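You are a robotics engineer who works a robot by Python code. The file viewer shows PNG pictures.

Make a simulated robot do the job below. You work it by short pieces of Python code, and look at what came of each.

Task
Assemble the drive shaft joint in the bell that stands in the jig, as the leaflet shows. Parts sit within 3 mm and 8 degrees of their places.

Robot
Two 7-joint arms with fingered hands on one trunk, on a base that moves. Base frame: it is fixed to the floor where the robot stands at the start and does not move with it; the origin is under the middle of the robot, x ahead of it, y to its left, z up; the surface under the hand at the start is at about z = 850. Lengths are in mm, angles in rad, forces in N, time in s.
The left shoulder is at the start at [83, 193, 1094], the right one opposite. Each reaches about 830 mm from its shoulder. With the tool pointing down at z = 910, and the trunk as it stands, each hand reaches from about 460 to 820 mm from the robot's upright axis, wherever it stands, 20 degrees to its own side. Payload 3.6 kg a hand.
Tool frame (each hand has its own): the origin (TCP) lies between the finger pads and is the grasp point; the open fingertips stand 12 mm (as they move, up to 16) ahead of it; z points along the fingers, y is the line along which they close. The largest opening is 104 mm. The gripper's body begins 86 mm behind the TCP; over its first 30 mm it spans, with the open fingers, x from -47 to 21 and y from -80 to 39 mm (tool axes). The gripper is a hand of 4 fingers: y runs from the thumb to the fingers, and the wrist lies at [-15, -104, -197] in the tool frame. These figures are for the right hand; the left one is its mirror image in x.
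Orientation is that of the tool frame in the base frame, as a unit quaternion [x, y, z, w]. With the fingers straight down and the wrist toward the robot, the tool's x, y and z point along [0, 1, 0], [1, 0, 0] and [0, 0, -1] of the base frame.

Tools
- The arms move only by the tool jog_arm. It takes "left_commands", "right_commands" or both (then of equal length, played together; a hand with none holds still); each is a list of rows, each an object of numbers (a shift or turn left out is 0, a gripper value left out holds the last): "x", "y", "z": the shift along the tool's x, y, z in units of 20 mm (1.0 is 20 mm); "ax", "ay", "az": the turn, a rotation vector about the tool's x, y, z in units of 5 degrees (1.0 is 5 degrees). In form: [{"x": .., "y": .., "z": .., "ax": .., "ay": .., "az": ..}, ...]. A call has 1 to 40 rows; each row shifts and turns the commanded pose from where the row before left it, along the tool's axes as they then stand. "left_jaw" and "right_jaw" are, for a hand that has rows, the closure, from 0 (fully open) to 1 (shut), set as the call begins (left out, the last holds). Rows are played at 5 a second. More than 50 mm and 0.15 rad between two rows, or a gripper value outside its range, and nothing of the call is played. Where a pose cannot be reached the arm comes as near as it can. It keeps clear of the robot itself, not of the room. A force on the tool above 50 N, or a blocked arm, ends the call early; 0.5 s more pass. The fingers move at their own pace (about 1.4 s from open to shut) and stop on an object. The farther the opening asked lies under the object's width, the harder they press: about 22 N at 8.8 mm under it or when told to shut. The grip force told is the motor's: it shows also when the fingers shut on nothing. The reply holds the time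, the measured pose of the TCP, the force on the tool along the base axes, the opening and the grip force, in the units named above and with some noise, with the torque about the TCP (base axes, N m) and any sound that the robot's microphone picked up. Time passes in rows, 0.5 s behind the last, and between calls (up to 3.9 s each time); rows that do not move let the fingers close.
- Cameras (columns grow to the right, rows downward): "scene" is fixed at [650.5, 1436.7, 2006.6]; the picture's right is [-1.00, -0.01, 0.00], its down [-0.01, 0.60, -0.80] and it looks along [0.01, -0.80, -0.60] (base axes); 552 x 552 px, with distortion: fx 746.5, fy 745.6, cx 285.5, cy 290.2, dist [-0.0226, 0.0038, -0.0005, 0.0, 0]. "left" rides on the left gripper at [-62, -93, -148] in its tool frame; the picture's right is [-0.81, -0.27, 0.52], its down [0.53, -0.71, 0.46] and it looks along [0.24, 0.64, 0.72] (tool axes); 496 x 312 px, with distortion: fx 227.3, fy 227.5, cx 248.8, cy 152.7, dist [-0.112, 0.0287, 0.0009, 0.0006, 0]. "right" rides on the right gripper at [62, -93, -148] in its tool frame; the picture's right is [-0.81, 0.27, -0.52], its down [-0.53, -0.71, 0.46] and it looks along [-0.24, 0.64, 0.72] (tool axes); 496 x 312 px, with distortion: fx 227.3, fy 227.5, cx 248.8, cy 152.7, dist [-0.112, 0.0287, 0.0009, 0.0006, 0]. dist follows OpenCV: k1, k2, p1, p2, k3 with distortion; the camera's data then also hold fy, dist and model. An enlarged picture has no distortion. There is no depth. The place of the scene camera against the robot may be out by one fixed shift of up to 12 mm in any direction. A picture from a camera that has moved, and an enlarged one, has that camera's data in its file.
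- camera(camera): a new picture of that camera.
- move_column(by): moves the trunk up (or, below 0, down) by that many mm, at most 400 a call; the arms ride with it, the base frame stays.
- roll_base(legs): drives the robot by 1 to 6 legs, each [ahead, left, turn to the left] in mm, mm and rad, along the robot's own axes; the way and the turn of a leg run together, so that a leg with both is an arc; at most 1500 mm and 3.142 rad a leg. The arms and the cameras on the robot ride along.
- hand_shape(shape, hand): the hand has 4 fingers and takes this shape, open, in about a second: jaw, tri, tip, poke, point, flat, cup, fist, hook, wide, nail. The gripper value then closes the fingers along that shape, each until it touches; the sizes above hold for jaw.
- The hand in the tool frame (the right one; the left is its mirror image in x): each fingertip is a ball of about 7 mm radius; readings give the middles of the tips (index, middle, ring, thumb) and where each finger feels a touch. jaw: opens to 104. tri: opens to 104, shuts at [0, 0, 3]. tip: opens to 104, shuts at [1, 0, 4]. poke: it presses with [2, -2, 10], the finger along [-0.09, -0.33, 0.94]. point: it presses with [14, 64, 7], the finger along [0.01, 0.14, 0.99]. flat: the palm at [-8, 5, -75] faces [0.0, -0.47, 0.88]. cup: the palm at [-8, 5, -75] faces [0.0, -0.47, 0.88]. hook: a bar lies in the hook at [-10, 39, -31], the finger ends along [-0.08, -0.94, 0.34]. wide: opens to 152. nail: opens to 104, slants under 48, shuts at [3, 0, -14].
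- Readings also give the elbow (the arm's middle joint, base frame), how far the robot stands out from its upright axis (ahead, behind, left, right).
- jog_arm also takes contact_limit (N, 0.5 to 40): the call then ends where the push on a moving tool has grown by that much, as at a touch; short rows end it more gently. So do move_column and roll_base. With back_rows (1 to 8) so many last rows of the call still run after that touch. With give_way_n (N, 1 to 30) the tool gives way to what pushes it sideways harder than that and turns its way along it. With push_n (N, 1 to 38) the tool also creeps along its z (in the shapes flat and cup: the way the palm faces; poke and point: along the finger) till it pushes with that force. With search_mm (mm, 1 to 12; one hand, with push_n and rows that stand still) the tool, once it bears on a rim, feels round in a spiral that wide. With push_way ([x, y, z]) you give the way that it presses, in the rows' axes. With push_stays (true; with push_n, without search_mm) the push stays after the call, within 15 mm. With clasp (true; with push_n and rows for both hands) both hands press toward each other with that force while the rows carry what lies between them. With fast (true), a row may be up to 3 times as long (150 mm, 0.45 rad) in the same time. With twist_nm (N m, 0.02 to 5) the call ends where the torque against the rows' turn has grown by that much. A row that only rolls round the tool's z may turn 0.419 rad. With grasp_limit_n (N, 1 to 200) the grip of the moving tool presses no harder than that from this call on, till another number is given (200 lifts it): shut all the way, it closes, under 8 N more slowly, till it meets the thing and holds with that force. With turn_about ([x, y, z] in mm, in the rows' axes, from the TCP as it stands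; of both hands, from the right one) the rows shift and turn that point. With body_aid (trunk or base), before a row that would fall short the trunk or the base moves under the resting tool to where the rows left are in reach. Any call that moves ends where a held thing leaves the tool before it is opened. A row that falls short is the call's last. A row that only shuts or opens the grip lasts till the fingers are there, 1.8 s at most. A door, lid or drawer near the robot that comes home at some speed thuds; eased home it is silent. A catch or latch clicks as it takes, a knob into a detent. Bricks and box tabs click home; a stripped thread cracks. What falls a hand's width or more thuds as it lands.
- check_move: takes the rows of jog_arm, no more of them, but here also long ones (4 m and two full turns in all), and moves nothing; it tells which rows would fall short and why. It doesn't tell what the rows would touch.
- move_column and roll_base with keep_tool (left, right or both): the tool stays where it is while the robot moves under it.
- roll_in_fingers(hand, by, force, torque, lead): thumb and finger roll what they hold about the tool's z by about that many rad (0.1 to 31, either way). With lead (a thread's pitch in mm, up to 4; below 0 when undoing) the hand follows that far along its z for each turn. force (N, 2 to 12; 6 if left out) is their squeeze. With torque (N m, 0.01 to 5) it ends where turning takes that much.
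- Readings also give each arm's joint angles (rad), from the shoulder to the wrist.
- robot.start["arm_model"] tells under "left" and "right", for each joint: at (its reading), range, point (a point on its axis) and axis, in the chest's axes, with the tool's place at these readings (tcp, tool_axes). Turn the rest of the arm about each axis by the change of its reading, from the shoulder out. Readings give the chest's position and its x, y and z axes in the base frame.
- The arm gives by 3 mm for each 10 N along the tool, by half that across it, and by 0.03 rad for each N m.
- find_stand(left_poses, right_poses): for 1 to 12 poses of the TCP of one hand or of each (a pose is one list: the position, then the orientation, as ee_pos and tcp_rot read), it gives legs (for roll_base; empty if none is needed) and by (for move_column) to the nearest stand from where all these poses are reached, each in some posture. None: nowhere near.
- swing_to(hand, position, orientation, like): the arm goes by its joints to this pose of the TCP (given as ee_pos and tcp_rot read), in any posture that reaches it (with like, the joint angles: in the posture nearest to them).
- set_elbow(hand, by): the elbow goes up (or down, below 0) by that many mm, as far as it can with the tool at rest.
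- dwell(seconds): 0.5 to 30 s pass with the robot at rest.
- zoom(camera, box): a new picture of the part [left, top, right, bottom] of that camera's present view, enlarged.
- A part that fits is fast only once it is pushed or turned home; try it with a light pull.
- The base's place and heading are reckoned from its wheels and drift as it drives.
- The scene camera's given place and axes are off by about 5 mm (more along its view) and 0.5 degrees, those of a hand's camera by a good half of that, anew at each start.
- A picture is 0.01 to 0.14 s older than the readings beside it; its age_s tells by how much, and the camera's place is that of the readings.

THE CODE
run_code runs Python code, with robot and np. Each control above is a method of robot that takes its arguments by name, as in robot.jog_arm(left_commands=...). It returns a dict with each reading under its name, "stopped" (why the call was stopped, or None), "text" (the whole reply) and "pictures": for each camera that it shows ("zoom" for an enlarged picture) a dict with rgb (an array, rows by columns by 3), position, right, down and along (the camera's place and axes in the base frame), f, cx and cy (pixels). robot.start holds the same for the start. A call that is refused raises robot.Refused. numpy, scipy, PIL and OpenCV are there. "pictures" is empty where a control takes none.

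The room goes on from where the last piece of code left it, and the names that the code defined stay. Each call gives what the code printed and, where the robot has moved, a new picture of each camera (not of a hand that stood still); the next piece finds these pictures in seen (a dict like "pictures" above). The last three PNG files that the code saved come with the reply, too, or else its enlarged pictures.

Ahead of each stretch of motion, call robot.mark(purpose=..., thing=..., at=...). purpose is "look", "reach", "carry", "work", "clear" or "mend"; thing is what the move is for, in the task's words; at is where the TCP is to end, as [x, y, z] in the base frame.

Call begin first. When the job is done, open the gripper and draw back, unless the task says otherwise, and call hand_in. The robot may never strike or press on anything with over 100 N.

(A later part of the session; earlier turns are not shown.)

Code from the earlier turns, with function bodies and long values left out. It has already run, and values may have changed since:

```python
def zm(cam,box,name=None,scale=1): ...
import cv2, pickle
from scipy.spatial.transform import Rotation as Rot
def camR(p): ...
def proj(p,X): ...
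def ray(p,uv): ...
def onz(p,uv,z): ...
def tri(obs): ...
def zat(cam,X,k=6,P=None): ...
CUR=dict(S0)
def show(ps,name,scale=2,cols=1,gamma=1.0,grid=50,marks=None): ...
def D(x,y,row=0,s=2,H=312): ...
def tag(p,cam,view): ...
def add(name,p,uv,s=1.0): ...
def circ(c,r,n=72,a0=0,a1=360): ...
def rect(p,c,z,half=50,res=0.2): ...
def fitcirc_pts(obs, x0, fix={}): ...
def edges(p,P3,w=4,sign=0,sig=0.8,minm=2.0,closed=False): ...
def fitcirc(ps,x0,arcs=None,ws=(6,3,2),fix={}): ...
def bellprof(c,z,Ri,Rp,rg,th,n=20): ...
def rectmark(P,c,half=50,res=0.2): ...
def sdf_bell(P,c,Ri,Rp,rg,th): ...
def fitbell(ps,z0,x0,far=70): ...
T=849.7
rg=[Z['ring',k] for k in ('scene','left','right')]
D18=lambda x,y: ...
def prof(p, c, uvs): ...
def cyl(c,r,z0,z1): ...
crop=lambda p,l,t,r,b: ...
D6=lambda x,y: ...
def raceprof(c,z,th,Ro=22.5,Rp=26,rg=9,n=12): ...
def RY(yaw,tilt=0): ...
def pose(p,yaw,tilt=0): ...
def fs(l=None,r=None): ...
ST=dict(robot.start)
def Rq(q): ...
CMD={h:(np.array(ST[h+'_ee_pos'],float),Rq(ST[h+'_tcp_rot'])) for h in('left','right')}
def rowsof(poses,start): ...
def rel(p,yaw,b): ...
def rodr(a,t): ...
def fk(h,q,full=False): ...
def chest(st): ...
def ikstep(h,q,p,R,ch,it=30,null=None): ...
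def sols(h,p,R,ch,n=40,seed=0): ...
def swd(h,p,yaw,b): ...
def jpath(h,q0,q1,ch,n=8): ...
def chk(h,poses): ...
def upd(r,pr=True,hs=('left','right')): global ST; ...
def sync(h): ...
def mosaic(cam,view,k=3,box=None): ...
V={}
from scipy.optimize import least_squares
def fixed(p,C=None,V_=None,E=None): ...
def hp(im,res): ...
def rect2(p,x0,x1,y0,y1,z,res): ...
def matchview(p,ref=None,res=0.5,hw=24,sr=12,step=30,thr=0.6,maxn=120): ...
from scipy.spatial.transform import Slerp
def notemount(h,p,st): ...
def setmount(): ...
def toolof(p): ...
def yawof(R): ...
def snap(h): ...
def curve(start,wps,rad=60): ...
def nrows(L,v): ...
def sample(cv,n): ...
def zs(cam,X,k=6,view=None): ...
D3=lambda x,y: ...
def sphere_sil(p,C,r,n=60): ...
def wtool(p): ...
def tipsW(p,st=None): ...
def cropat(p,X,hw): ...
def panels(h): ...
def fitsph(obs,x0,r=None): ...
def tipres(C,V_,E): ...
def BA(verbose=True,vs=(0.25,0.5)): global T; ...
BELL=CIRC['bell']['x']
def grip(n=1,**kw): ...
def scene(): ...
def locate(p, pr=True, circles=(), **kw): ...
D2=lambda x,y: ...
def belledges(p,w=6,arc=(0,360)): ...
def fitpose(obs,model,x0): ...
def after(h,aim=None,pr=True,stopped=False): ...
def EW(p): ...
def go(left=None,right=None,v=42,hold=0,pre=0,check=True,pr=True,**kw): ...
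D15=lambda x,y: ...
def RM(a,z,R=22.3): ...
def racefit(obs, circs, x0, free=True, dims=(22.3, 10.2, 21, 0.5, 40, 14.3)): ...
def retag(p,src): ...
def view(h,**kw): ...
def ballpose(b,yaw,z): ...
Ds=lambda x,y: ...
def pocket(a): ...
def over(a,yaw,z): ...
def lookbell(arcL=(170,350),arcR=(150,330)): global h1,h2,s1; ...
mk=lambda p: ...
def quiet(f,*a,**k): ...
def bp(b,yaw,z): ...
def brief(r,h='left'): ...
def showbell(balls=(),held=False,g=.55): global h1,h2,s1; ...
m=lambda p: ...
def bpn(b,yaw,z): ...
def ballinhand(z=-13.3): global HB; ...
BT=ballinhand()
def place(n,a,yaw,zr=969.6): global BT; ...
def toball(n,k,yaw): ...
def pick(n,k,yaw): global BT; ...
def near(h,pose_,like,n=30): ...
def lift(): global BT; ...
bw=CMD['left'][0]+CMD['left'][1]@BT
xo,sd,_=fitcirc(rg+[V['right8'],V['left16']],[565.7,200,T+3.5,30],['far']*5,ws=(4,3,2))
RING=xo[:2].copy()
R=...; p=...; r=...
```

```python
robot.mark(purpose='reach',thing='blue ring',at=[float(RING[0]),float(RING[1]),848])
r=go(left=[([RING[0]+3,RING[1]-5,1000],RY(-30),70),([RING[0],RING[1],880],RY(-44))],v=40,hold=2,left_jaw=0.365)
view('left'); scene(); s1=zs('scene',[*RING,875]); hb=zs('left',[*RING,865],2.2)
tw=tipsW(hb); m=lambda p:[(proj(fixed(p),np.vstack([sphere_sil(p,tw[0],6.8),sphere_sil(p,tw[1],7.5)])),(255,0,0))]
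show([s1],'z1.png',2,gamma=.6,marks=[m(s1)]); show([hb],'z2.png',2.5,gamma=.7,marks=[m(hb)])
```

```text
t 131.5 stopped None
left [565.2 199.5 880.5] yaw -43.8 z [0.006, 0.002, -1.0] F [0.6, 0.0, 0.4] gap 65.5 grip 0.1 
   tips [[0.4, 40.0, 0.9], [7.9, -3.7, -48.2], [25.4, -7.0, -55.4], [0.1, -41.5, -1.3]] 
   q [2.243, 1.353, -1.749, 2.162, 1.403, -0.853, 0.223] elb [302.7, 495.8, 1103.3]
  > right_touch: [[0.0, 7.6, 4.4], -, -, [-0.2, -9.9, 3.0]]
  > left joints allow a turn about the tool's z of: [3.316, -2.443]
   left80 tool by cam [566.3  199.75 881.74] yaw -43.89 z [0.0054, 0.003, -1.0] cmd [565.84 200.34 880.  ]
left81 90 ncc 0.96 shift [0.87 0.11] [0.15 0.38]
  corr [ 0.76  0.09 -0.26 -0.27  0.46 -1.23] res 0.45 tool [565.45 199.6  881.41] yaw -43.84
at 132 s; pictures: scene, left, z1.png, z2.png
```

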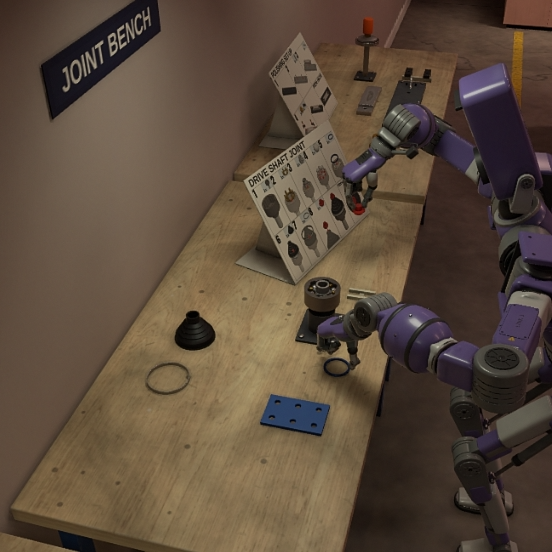

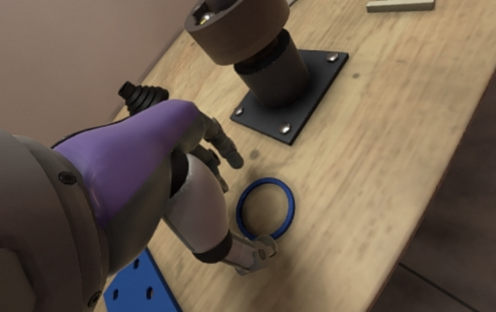

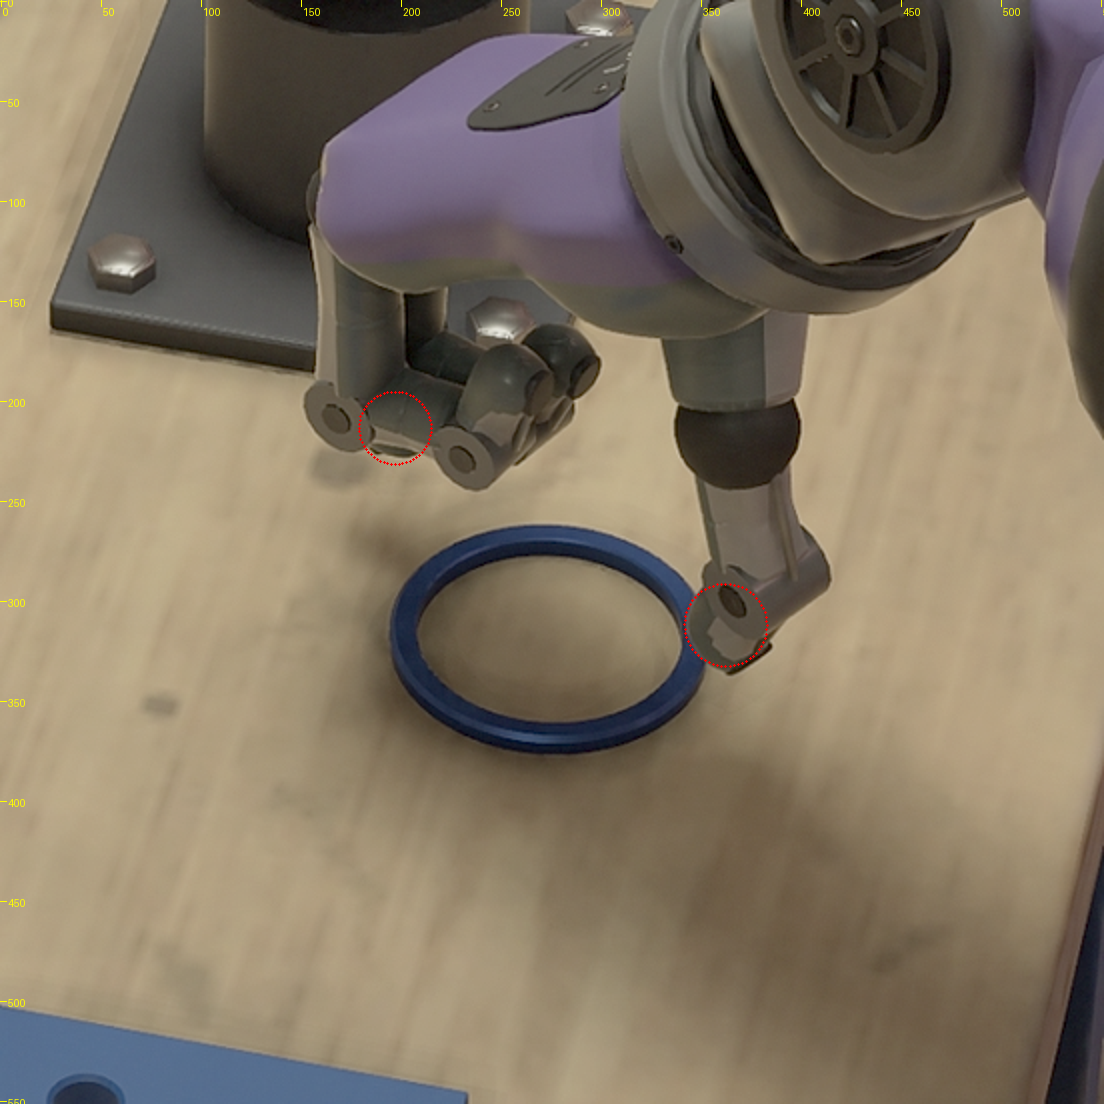

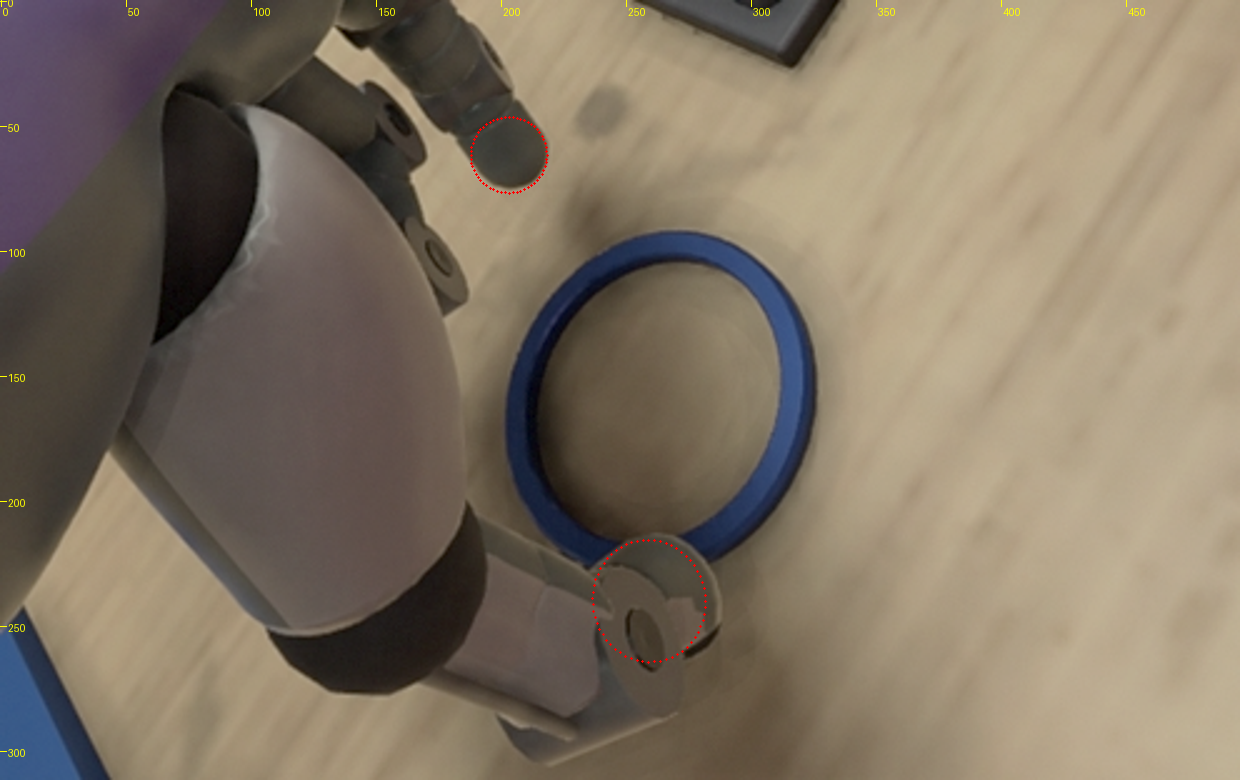

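```python
RYW=-44; Rw=RY(RYW)
def ringpose(c,z,R,inhand=np.array([-2.5,27.9,0])): return (np.array([c[0],c[1],z])-R@inhand,R)
g=ringpose(RING,852,Rw); print(g[0])
r=go(left=[(g[0]+[0,0,18],Rw,14),g],v=16,hold=2,left_jaw=0.845)
view('left'); print('ring centre in tool',CMD['left'][1].T@(np.r_[RING,T]-CMD['left'][0]))
scene(); s1=zs('scene',[*RING,865]); hb=zs('left',g[0]+Rw@[0,14,-5],3)
show([s1],'z1.png',1.6,gamma=.6); show([hb],'z2.png',2.5,gamma=.7)
```

```text
[547.51 221.52 852.  ]
t 133.4 stopped None
left [548.4 221.  850.3] yaw -43.7 z [-0.002, 0.004, -1.0] F [0.2, 0.1, -0.9] gap 17.0 grip 0.0 
   tips [[-3.1, 15.4, -14.3], [8.5, -4.0, -47.0], [25.0, -6.8, -56.3], [-2.7, -15.5, -14.6]] 
   q [2.173, 1.433, -1.778, 2.189, 1.368, -0.787, 0.169] elb [279.0, 505.6, 1095.4]
  > right_touch: [[0.1, 8.0, 4.5], -, -, [-0.2, -9.8, 2.6]]
  > left joints allow a turn about the tool's z of: [3.316, -2.443]
   left82 tool by cam [548.23 220.25 851.54] yaw -43.90 z [-0.0018, 0.0031, -1.0] cmd [547.51 221.52 852.  ]
left83 62 ncc 0.96 shift [-0.32 -0.41] [0.22 0.87]
  corr [-0.32  0.29  0.37 -0.25  0.26 -0.84] res 0.44 tool [548.59 220.55 851.25] yaw -43.86
ring centre in tool [-2.62 26.44  0.47]
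at 133 s; pictures: scene, left, z1.png, z2.png
```

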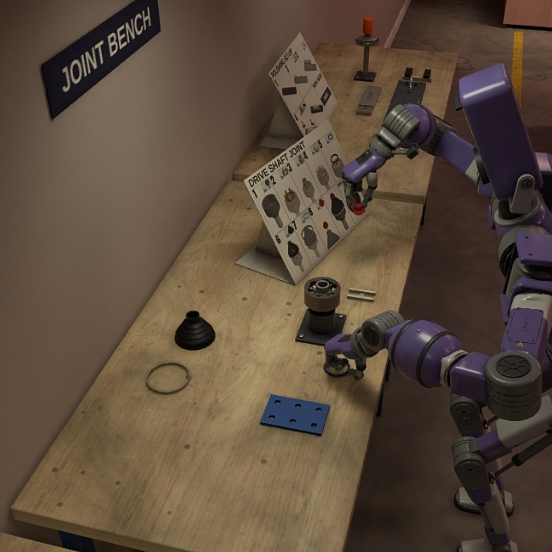

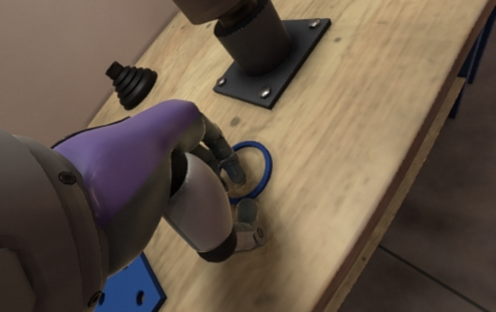

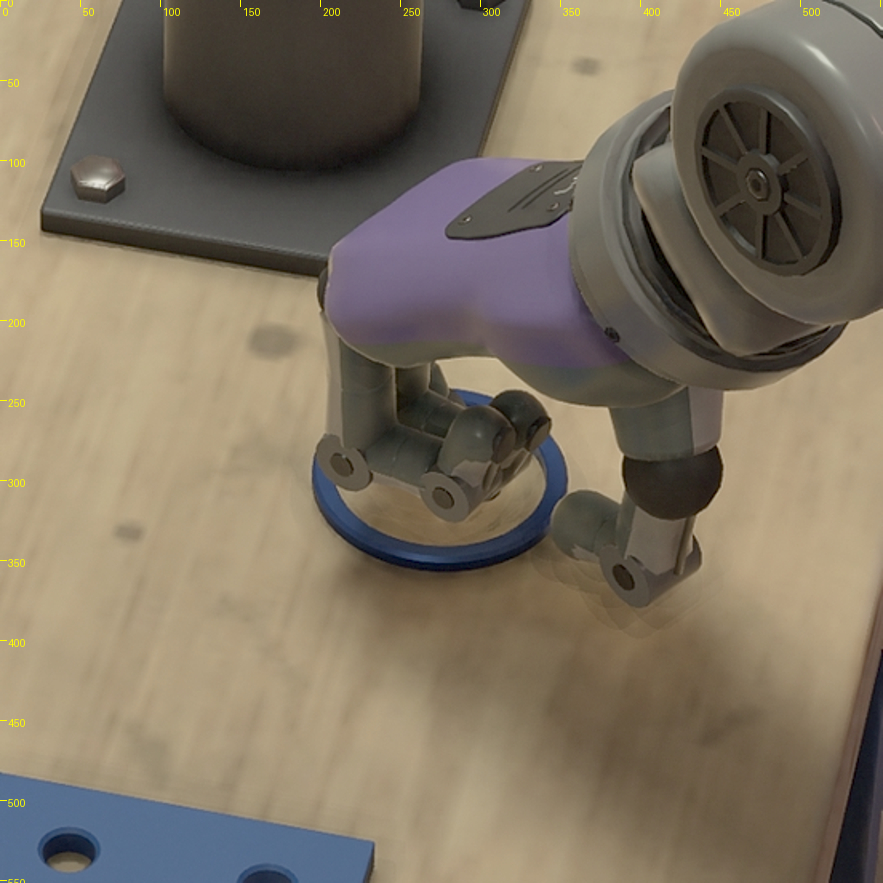

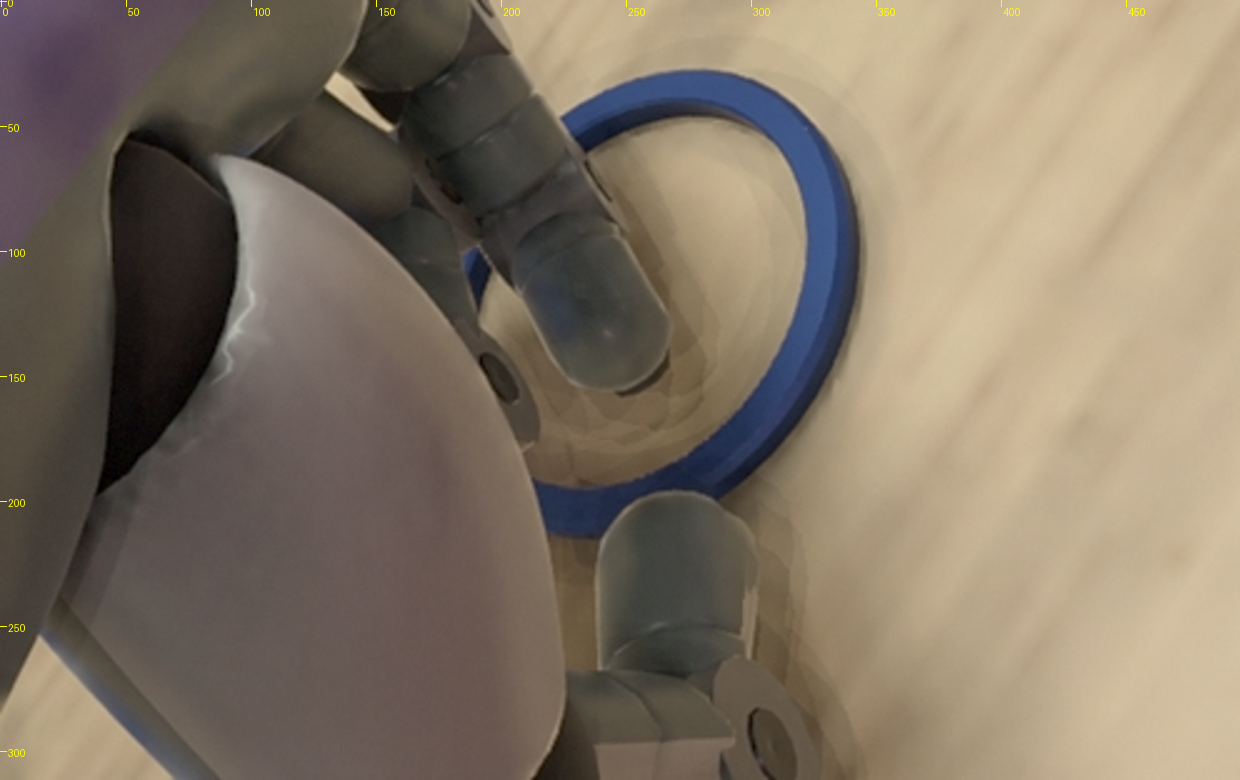

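```python
r=go(left=[ringpose(RING,841.5,Rw,np.array([-2.5,27.3,0]))],v=6,hold=1,contact_limit=3)
r=upd(robot.jog_arm(left_commands=[{},{},{}],push_n=3),hs=['left'])
r=upd(robot.jog_arm(left_commands=[{},{},{}],left_jaw=1.0,grasp_limit_n=6,push_n=3),hs=['left'])
view('left'); hb0=zs('left',CMD['left'][0]+Rw@[0,14,-5],3)
robot.mark(purpose='carry',thing='blue ring',at=[579,84,977])
r=upd(robot.jog_arm(left_commands=[{'z':-0.2},{'z':-0.4},{'z':-0.3},{}]),hs=['left'])
view('left'); hb=zs('left',CMD['left'][0]+Rw@[0,14,-5],3); scene(); s1=zs('scene',[*RING,870])
show([s1],'z1.png',1.6,gamma=.6); show([hb0,hb],'z2.png',2,cols=2,gamma=.7)
```

```text
t 134.8 stopped stopped in row 5 (left hand): the force on the tool changed by as much as was asked; the commanded pose now lies on the row's line, as far along as the tool got
left [547.2 219.6 843.7] yaw -43.8 z [0.001, -0.006, -1.0] F [0.1, -0.9, 1.6] gap 16.0 grip 0.1 
   tips [[-3.1, 15.4, -14.3], [8.5, -4.0, -47.0], [24.9, -6.4, -54.8], [-2.7, -15.5, -14.6]] 
   q [2.15, 1.435, -1.785, 2.182, 1.356, -0.756, 0.166] elb [279.5, 503.7, 1093.0]
  > left_touch: [[-5.9, 12.8, -6.7], -, -, -]
  > right_touch: [[0.1, 8.4, 4.0], -, -, [-0.1, -9.7, 2.9]]
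  > left joints allow a turn about the tool's z of: [3.316, -2.443]
  > stopped in row 5 (left hand): the force on the tool changed by as much as was asked; the commanded pose now lies on the row's line, as far along as the tool got
   left84 tool by cam [548.61 220.27 843.98] yaw -43.86 z [-0.0014, -0.0068, -1.0] cmd [547.91 219.93 843.84]
t 135.7 stopped None
left [547.  219.4 843.7] yaw -43.7 z [-0.001, -0.007, -1.0] F [-0.1, -0.5, 1.9] gap 15.6 grip 0.0 
   tips [[-3.1, 15.4, -14.3], [8.5, -4.0, -47.0], [24.9, -6.4, -54.8], [-2.7, -15.5, -14.6]] 
   q [2.15, 1.435, -1.784, 2.182, 1.356, -0.756, 0.166] elb [279.5, 503.7, 1093.0]
  > left_touch: [[-5.6, 12.0, -6.3], -, -, -]
  > right_touch: [[-0.4, 7.9, 4.0], -, -, [0.0, -10.2, 3.5]]
  > left joints allow a turn about the tool's z of: [3.316, -2.443]
t 137.7 stopped None
left [546.9 219.9 843.2] yaw -43.7 z [-0.002, -0.005, -1.0] F [0.2, -1.1, 2.6] gap 2.3 grip 4.9 
   tips [[-4.0, 6.9, -14.2], [9.0, -3.9, -55.2], [24.8, -6.2, -61.3], [-2.8, -9.5, -15.3]] 
   q [2.149, 1.433, -1.784, 2.182, 1.356, -0.756, 0.168] elb [279.5, 503.7, 1093.0]
  > left_touch: [[-2.6, 4.6, -7.7], -, -, [-2.0, -5.7, -11.7]]
  > right_touch: [[-0.2, 8.2, 4.4], -, -, [-0.5, -9.6, 2.9]]
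  > left joints allow a turn about the tool's z of: [3.316, -2.443]
left85 59 ncc 0.95 shift [ 0.31 -0.55] [0.18 0.65]
  corr [-0.01  0.52 -0.1   0.31  0.61  0.12] res 0.46 tool [548.31 220.1  843.62] yaw -43.91
t 138.7 stopped None
left [546.8 219.6 860.5] yaw -43.7 z [-0.002, -0.005, -1.0] F [0.4, 0.4, -0.7] gap 1.5 grip 5.9 
   tips [[-4.3, 7.0, -14.4], [9.0, -2.8, -58.2], [25.6, -3.9, -65.5], [-2.6, -10.1, -16.4]] 
   q [2.175, 1.442, -1.751, 2.194, 1.396, -0.803, 0.159] elb [278.2, 504.6, 1097.3]
  > left_touch: [[-2.0, 0.7, -8.8], -, -, [-1.2, -4.8, -9.6]]
  > right_touch: [[0.1, 8.3, 4.3], -, -, [-0.3, -10.0, 3.1]]
  > left joints allow a turn about the tool's z of: [3.316, -2.443]
left86 70 ncc 0.96 shift [-0.08 -0.56] [0.22 0.6 ]
  corr [0.1  0.44 1.04 0.65 0.21 0.57] res 0.44 tool [548.08 219.95 860.66] yaw -43.82
at 139 s; pictures: scene, left, z1.png, z2.png
```

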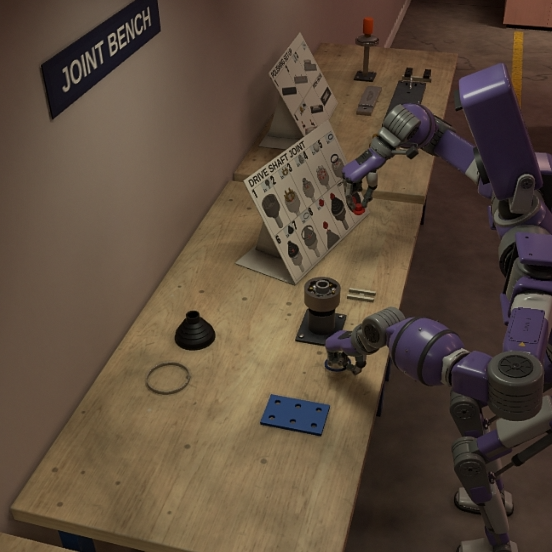

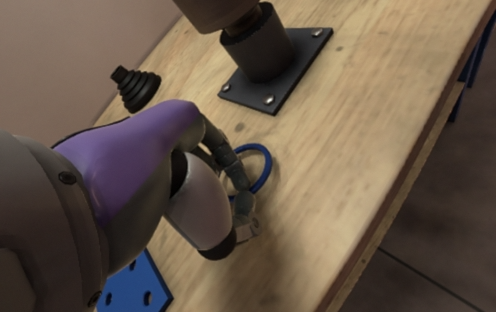

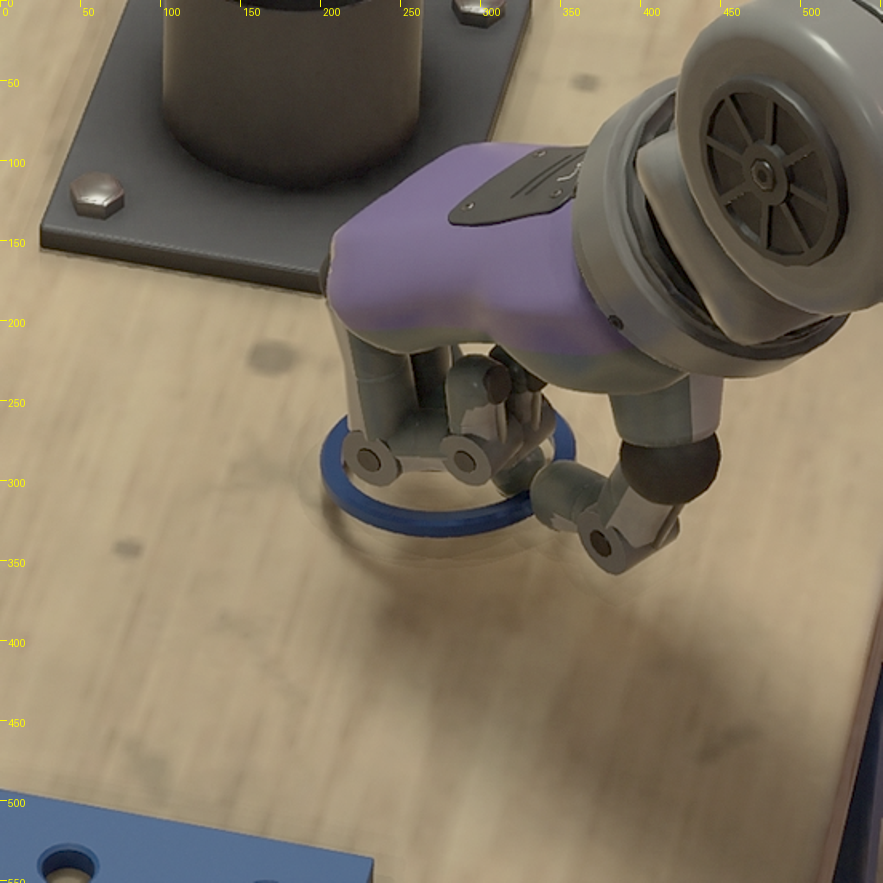

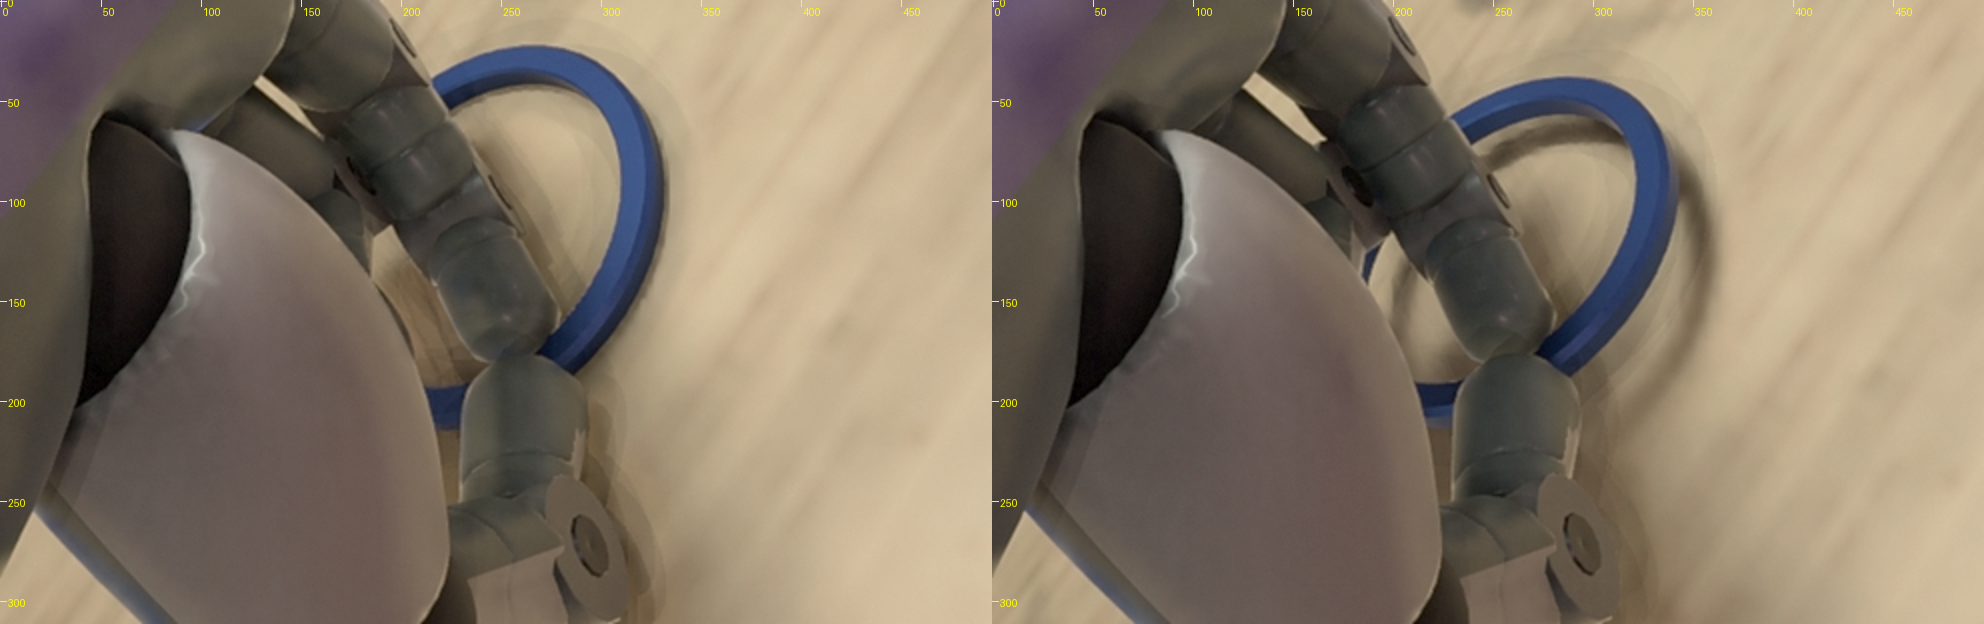

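```python
def bluepts(p,near=None,rad=None):
    a=p['rgb'].astype(np.float32); v=cv2.GaussianBlur((a[...,2]-a[...,0])/(a.mean(2)+25),(0,0),0.6)
    k=3; v=cv2.resize(v,None,fx=k,fy=k,interpolation=cv2.INTER_CUBIC); m=(v>0.12).astype(np.uint8)
    cs,_=cv2.findContours(m,cv2.RETR_LIST,cv2.CHAIN_APPROX_NONE)
    P=np.vstack([c[::6,0] for c in cs if len(c)>90]).astype(float); P=(P+.5)/k-.5
    H,W=a.shape[:2]; P=P[(P.min(1)>2)&(P[:,0]<W-3)&(P[:,1]<H-3)]
    if near is not None:
        q=fixed(p); P=P[np.linalg.norm(np.cross(near-q['position'],ray(q,P)),axis=1)<rad]
    return P
def raysdf(p,uv,x,Ri,Ro,h,ch=0.6):
    q=fixed(p); R=Rot.from_euler('xy',x[3:5],degrees=True).as_matrix(); o=R.T@(q['position']-x[:3]); d=ray(q,uv)@R
    t=((h/2-o[2])/d[:,2])[:,None]+np.linspace(-1,1,41)[None]*(h*.75/np.abs(d[:,2]))[:,None]
    X=o+d[:,None]*t[...,None]; a=np.abs(np.hypot(X[...,0],X[...,1])-(Ri+Ro)/2)-((Ro-Ri)/2-ch); b=np.abs(X[...,2]-h/2)-(h/2-ch)
    return (np.hypot(np.maximum(a,0),np.maximum(b,0))+np.minimum(np.maximum(a,b),0)-ch).min(1)
def ringfit(ps,x0,dims=(25,30,4),pts=None):
    x=np.array(x0,float); ob=pts or [(p,bluepts(p,x[:3],42)) for p in ps]
    for fs_ in (2,0.7,0.25):
        s=least_squares(lambda x:np.concatenate([raysdf(p,e,x,*dims) for p,e in ob]),x,loss='cauchy',f_scale=fs_); x=s.x
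    return x,np.median(np.abs(s.fun)),np.median(s.fun)
def ringmk(p,x,dims=(25,30,4)):
    R=Rot.from_euler('xy',x[3:5],degrees=True).as_matrix(); return [proj(fixed(p),np.vstack([circ([0,0,dims[2]],dims[0]+.3),circ([0,0,dims[2]],dims[1]-.3),circ([0,0,0.3],dims[1])])@R.T+x[:3])]
print('on bench',ringfit(rg,[*RING,T,0,0]))
x,m_,b_=ringfit([hb,s1],[RING[0]-1,RING[1]+1,T+12,5,5]); print(x,m_,b_)
tp,R=CMD['left']; RH=(R.T@(x[:3]-tp),R.T@Rot.from_euler('xy',x[3:5],degrees=True).as_matrix()[:,2]); print('in tool',RH)
show([s1],'z1.png',1.6,gamma=.6,marks=[ringmk(s1,x)]); show([hb],'z2.png',2,gamma=.7,marks=[ringmk(hb,x)])
```

```text
on bench (array([565.77, 200.45, 851.48,   0.77,   1.22]), np.float64(0.3112760558772759), np.float64(-0.3112760558772759))
[563.59 201.11 863.55   9.44   5.56] 0.28040293978894193 -0.25248025599308654
in tool (array([-2.87, 24.25, -2.84]), array([-0.06,  0.18, -0.98]))
at 139 s; pictures: z1.png, z2.png
```

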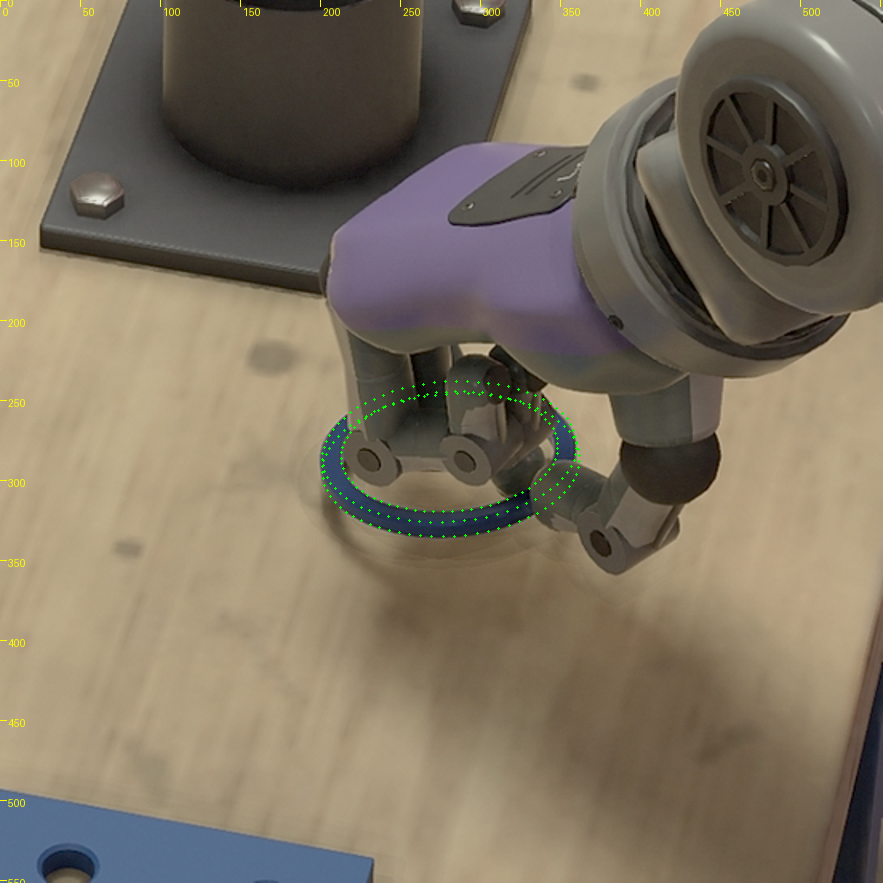

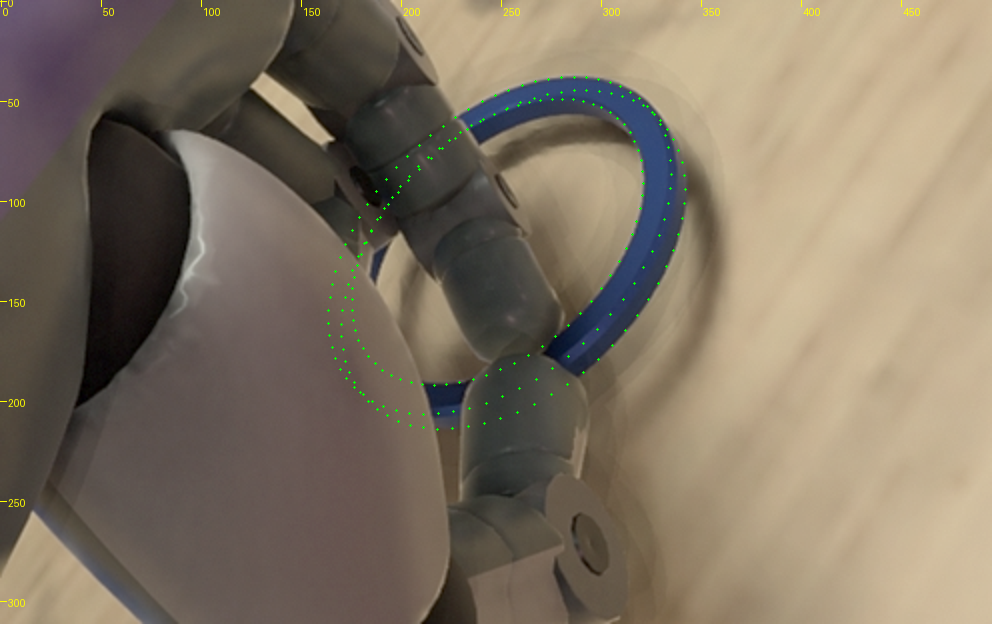

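```python
import inspect
scene(); view('left')
p=CUR['left']
tp,R=wtool(p)
c=tp+R@RH[0]
zl=zs('left',c,3); zsn=zs('scene',c,6)
show([p],'z1.png',2); show([zl],'z2.png',2); show([zsn],'z3.png',1.5)
```

```text
left87 72 ncc 0.95 shift [-0.08 -0.56] [0.23 0.6 ]
  corr [0.06 0.44 1.02 0.61 0.31 0.63] res 0.46 tool [548.08 219.97 860.68] yaw -43.82
at 139 s; pictures: z1.png, z2.png, z3.png
```

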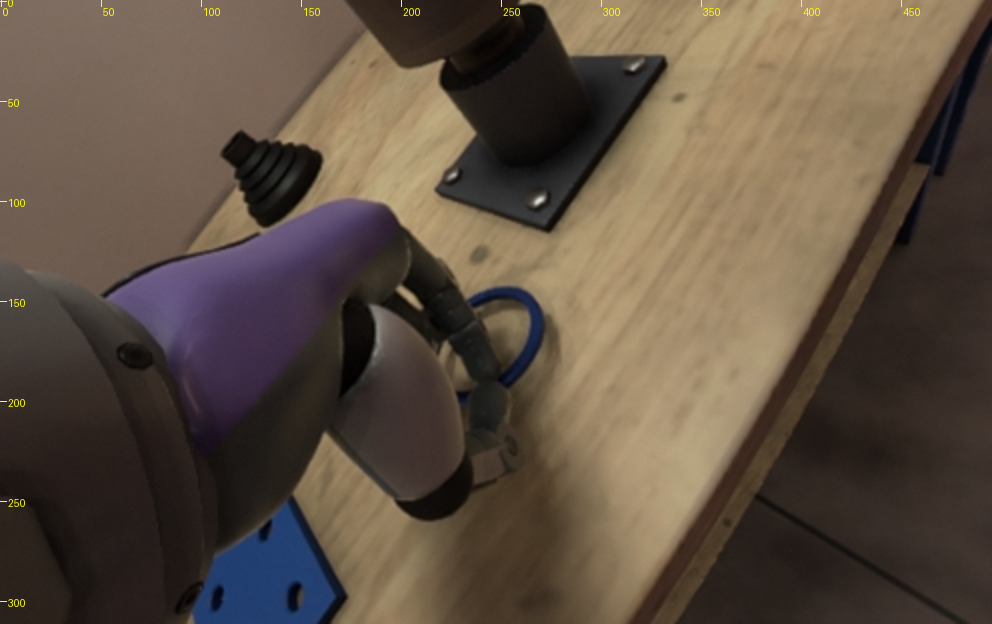

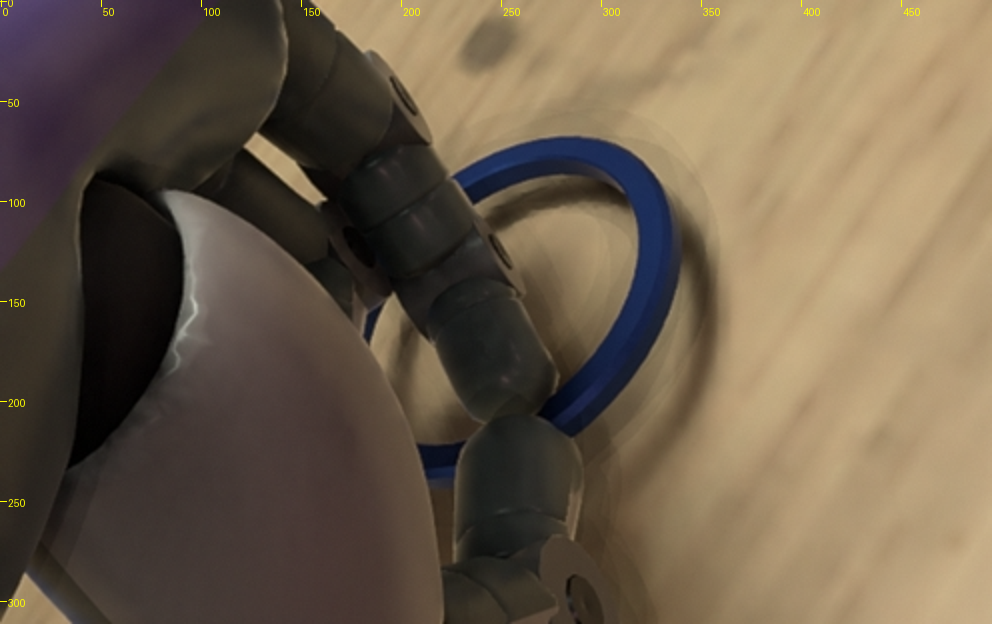

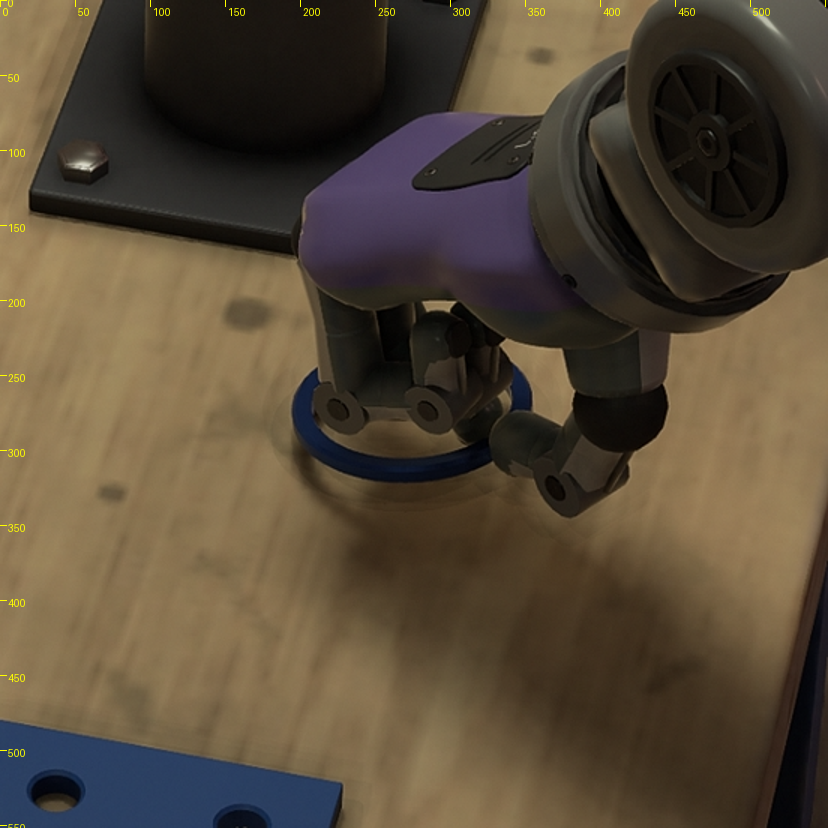

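```python
x,m1,m2=ringfit([zl,zsn],[563.6,201.1,863.5,9.4,5.6]); print(x,m1,m2)
Rr=Rot.from_euler('xy',x[3:5],degrees=True).as_matrix()
print('in tool',R.T@(x[:3]-tp),R.T@Rr[:,2])
show([zl,zsn],'z1.png',1.3,2,marks=[ringmk(zl,x),ringmk(zsn,x)])
print(ST['left_fingertips'],ST['left_finger_gap'],ST['left_grasp_force'])
print(RY(-43.8,10))
```

```text
[563.49 201.15 863.65   9.36   5.72] 0.2681802023455294 -0.24535598782654394
in tool [-2.92 24.15 -2.91] [-0.06  0.19 -0.98]
[[-4.3, 7.0, -14.4], [9.0, -2.8, -58.2], [25.6, -3.9, -65.5], [-2.6, -10.1, -16.4]] 1.5 5.9
[[ 0.69  0.71 -0.13]
 [ 0.72 -0.68  0.12]
 [ 0.   -0.17 -0.98]]
at 139 s; pictures: z1.png
```

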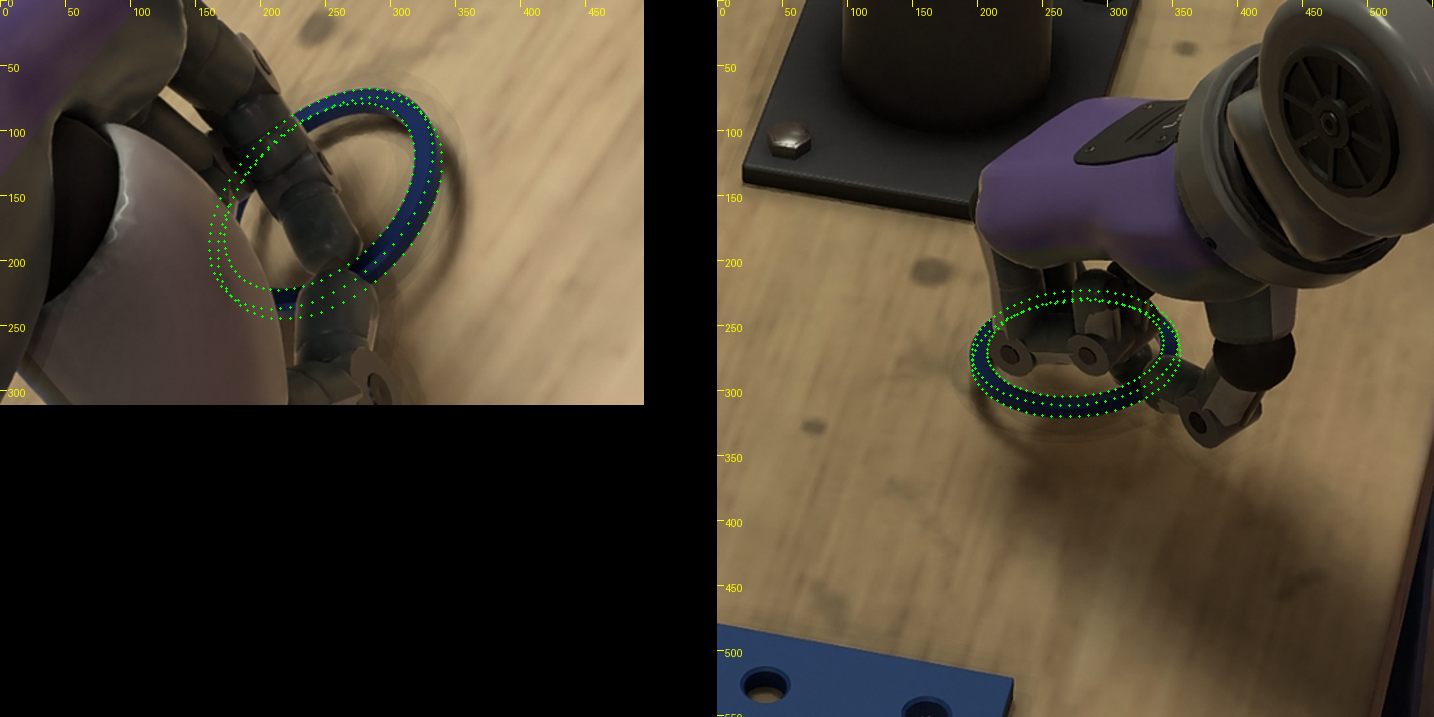

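```python
q=fixed(zl)
def totool(uv,xp):
    o=R.T@(q['position']-tp); d=ray(q,np.array([uv],float))[0]@R
    t=(xp-o[0])/d[0]; return o+t*d
for nm,uv in (('PIP',(403/2-.5,95/2-.5)),('DIP',(500/2-.5,245/2-.5)),('thumbIP',(585/2-.5,600/2-.5))):
    print(nm,[totool(uv,xp).round(1) for xp in (-10,-12,-14)])
tips=np.array(ST['left_fingertips'])
print(proj(q,tp+tips@R.T)*2)
z6=zs('left',tp+R@np.array([-4,5,-15]),6); show([z6],'z1.png',2,gamma=0.6)
```

```text
PIP [array([-10. ,  46.2, -28.9]), array([-12. ,  41.2, -33.3]), array([-14. ,  36.2, -37.7])]
DIP [array([-10. ,  26.5, -12.3]), array([-12. ,  22.2, -17.3]), array([-14. ,  17.9, -22.3])]
thumbIP [array([-10. , -32.2, -22.8]), array([-12. , -34.3, -27.4]), array([-14. , -36.5, -32.1])]
[[493.48 367.07]
 [197.18 355.51]
 [ 33.17 417.11]
 [508.47 477.36]]
at 139 s; pictures: z1.png
```

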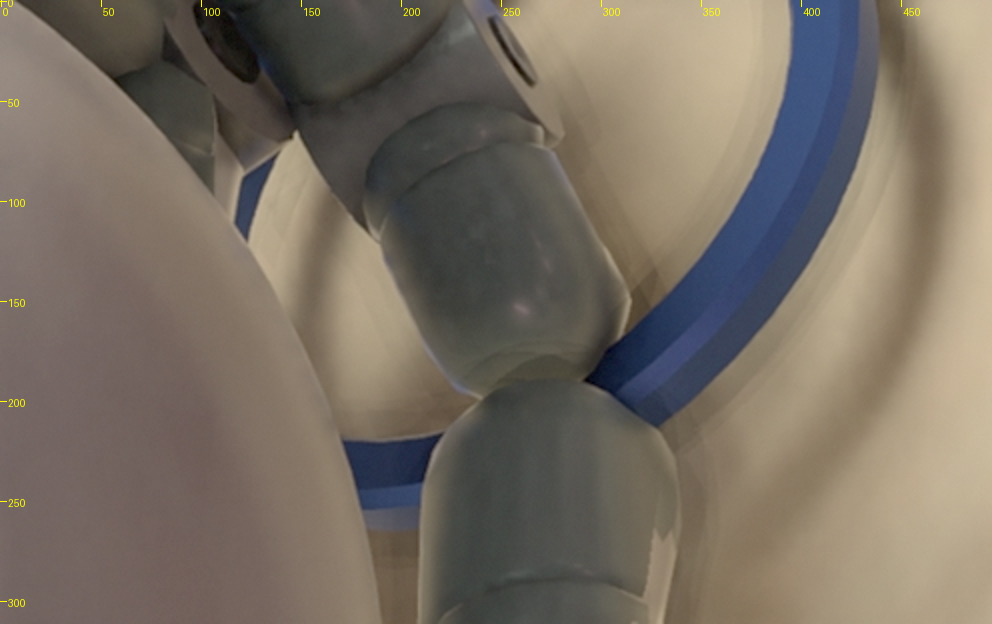

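```python
RH=(R.T@(x[:3]-tp),R.T@Rr[:,2])
def levelR(R,n):
    w=R@n; ax=np.cross(w,[0,0,1.]); a=np.arcsin(np.linalg.norm(ax))
    return Rot.from_rotvec(ax/np.linalg.norm(ax)*a).as_matrix()@R
RL=levelR(RY(-43.8),RH[1]); print(RL, RL@RH[1])
pH=np.array([BELL[0],BELL[1],993.])-RL@RH[0]; print(pH, 'tips',pH+tips@RL.T)
p0=CMD['left'][0]
Rm=Slerp([0,1],Rot.from_matrix([CMD['left'][1],RL]))(0.55).as_matrix()
W=[(np.array([p0[0]+4,p0[1]-12,1018.]),Rm,70),(pH+[0,0,24],RL,22),(pH,RL)]
cv=curve(CMD['left'],W); ps=sample(cv,nrows(cv[0][-1],26))
for pp,RR in ps:
    cc=pp+RR@RH[0]; print(pp.round(0),'ring',cc.round(0),'d',np.hypot(*(cc[:2]-BELL[:2])).round(0))
print(chk('left',ps+[(pH-[0,0,9],RL)]))
```

```text
[[ 0.69  0.71  0.1 ]
 [ 0.72 -0.68 -0.17]
 [-0.06  0.19 -0.98]] [-0.  0.  1.]
[582.57  82.56 985.51] tips [[ 583.2    77.16 1001.17]
 [ 581.29  100.69 1041.59]
 [ 591.34  114.56 1047.63]
 [ 572.     90.28  999.87]]
[548. 219. 867.] ring [564. 201. 870.] d 140.0
[549. 218. 886.] ring [564. 199. 889.] d 139.0
[549. 216. 911.] ring [565. 197. 915.] d 137.0
[550. 214. 936.] ring [565. 196. 941.] d 135.0
[551. 212. 962.] ring [566. 193. 966.] d 132.0
[553. 204. 985.] ring [568. 185. 991.] d 124.0
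[ 557.  188. 1004.] ring [ 572.  169. 1010.] d 108.0
[ 563.  165. 1013.] ring [ 578.  147. 1019.] d 84.0
[ 569.  140. 1013.] ring [ 584.  122. 1020.] d 59.0
[ 574.  116. 1012.] ring [ 589.   98. 1019.] d 34.0
[ 580.   92. 1008.] ring [ 595.   74. 1015.] d 9.0
[583.  83. 992.] ring [597.  65. 999.] d 0.0
[583.  83. 986.] ring [597.  65. 993.] d 0.0
every row is in reach
at 139 s; pictures: scene
```

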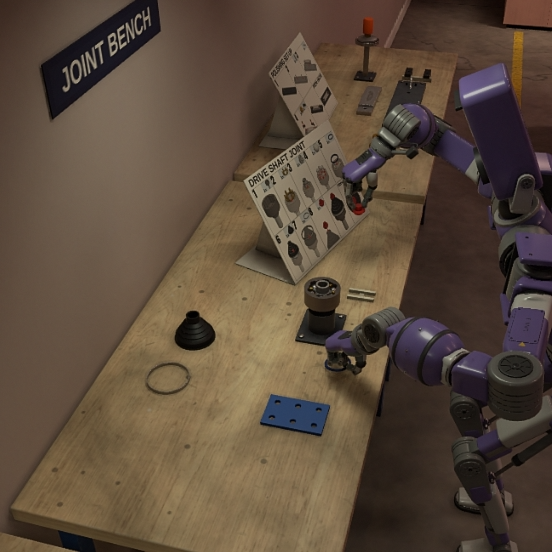

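```python
robot.mark(purpose='carry',thing='blue ring',at=(pH-[0,0,9]).round(1).tolist())
r=go(left=W,v=26,hold=2)
scene(); view('left'); view('right')
tp,R=wtool(CUR['left']); c=tp+R@RH[0]; print(c)
zl=zs('left',c,3); zsn=zs('scene',c,6); zr=zs('right',c,6)
show([zl,zr],'z1.png',2,gamma=0.8); show([zsn],'z2.png',1.8,gamma=0.8)
```

```text
t 141.8 stopped None
left [581.5  82.6 985.7] yaw -43.4 z [0.097, -0.166, -0.981] F [-0.7, 0.2, 0.0] gap 0.7 grip 5.6 
   tips [[-5.2, 6.7, -13.4], [9.0, -2.8, -58.2], [25.6, -3.9, -65.5], [-3.1, -9.3, -15.2]] 
   q [2.307, 1.101, -1.571, 2.175, 1.353, -0.888, 0.576] elb [368.0, 454.3, 1126.9]
  > left_touch: [[-1.6, 0.6, -9.5], -, -, [-0.6, -4.0, -7.2]]
  > right_touch: [[-0.1, 8.2, 4.5], -, -, [0.9, -9.6, 2.1]]
  > left joints allow a turn about the tool's z of: [3.316, -2.443]
   left88 tool by cam [581.81  83.12 986.48] yaw -43.56 z [0.0981, -0.167, -0.9811] cmd [582.57  82.56 985.51]
left89 120 ncc 0.98 shift [-0.17  0.34] [0.19 0.36]
  corr [ 0.28 -0.47  0.73 -0.68  0.3  -0.12] res 0.42 tool [582.1   82.41 986.09] yaw -43.54
right31 120 ncc 0.99 shift [ 0.4  -0.41] [0.4 0.4]
  corr [ 0.06  0.27 -0.85  1.86 -0.07 -1.58] res 0.37 tool [ 503.78 -175.53 1053.66] yaw 15.20
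[596.99  64.46 993.59]
at 142 s; pictures: scene, left, z1.png, z2.png
```

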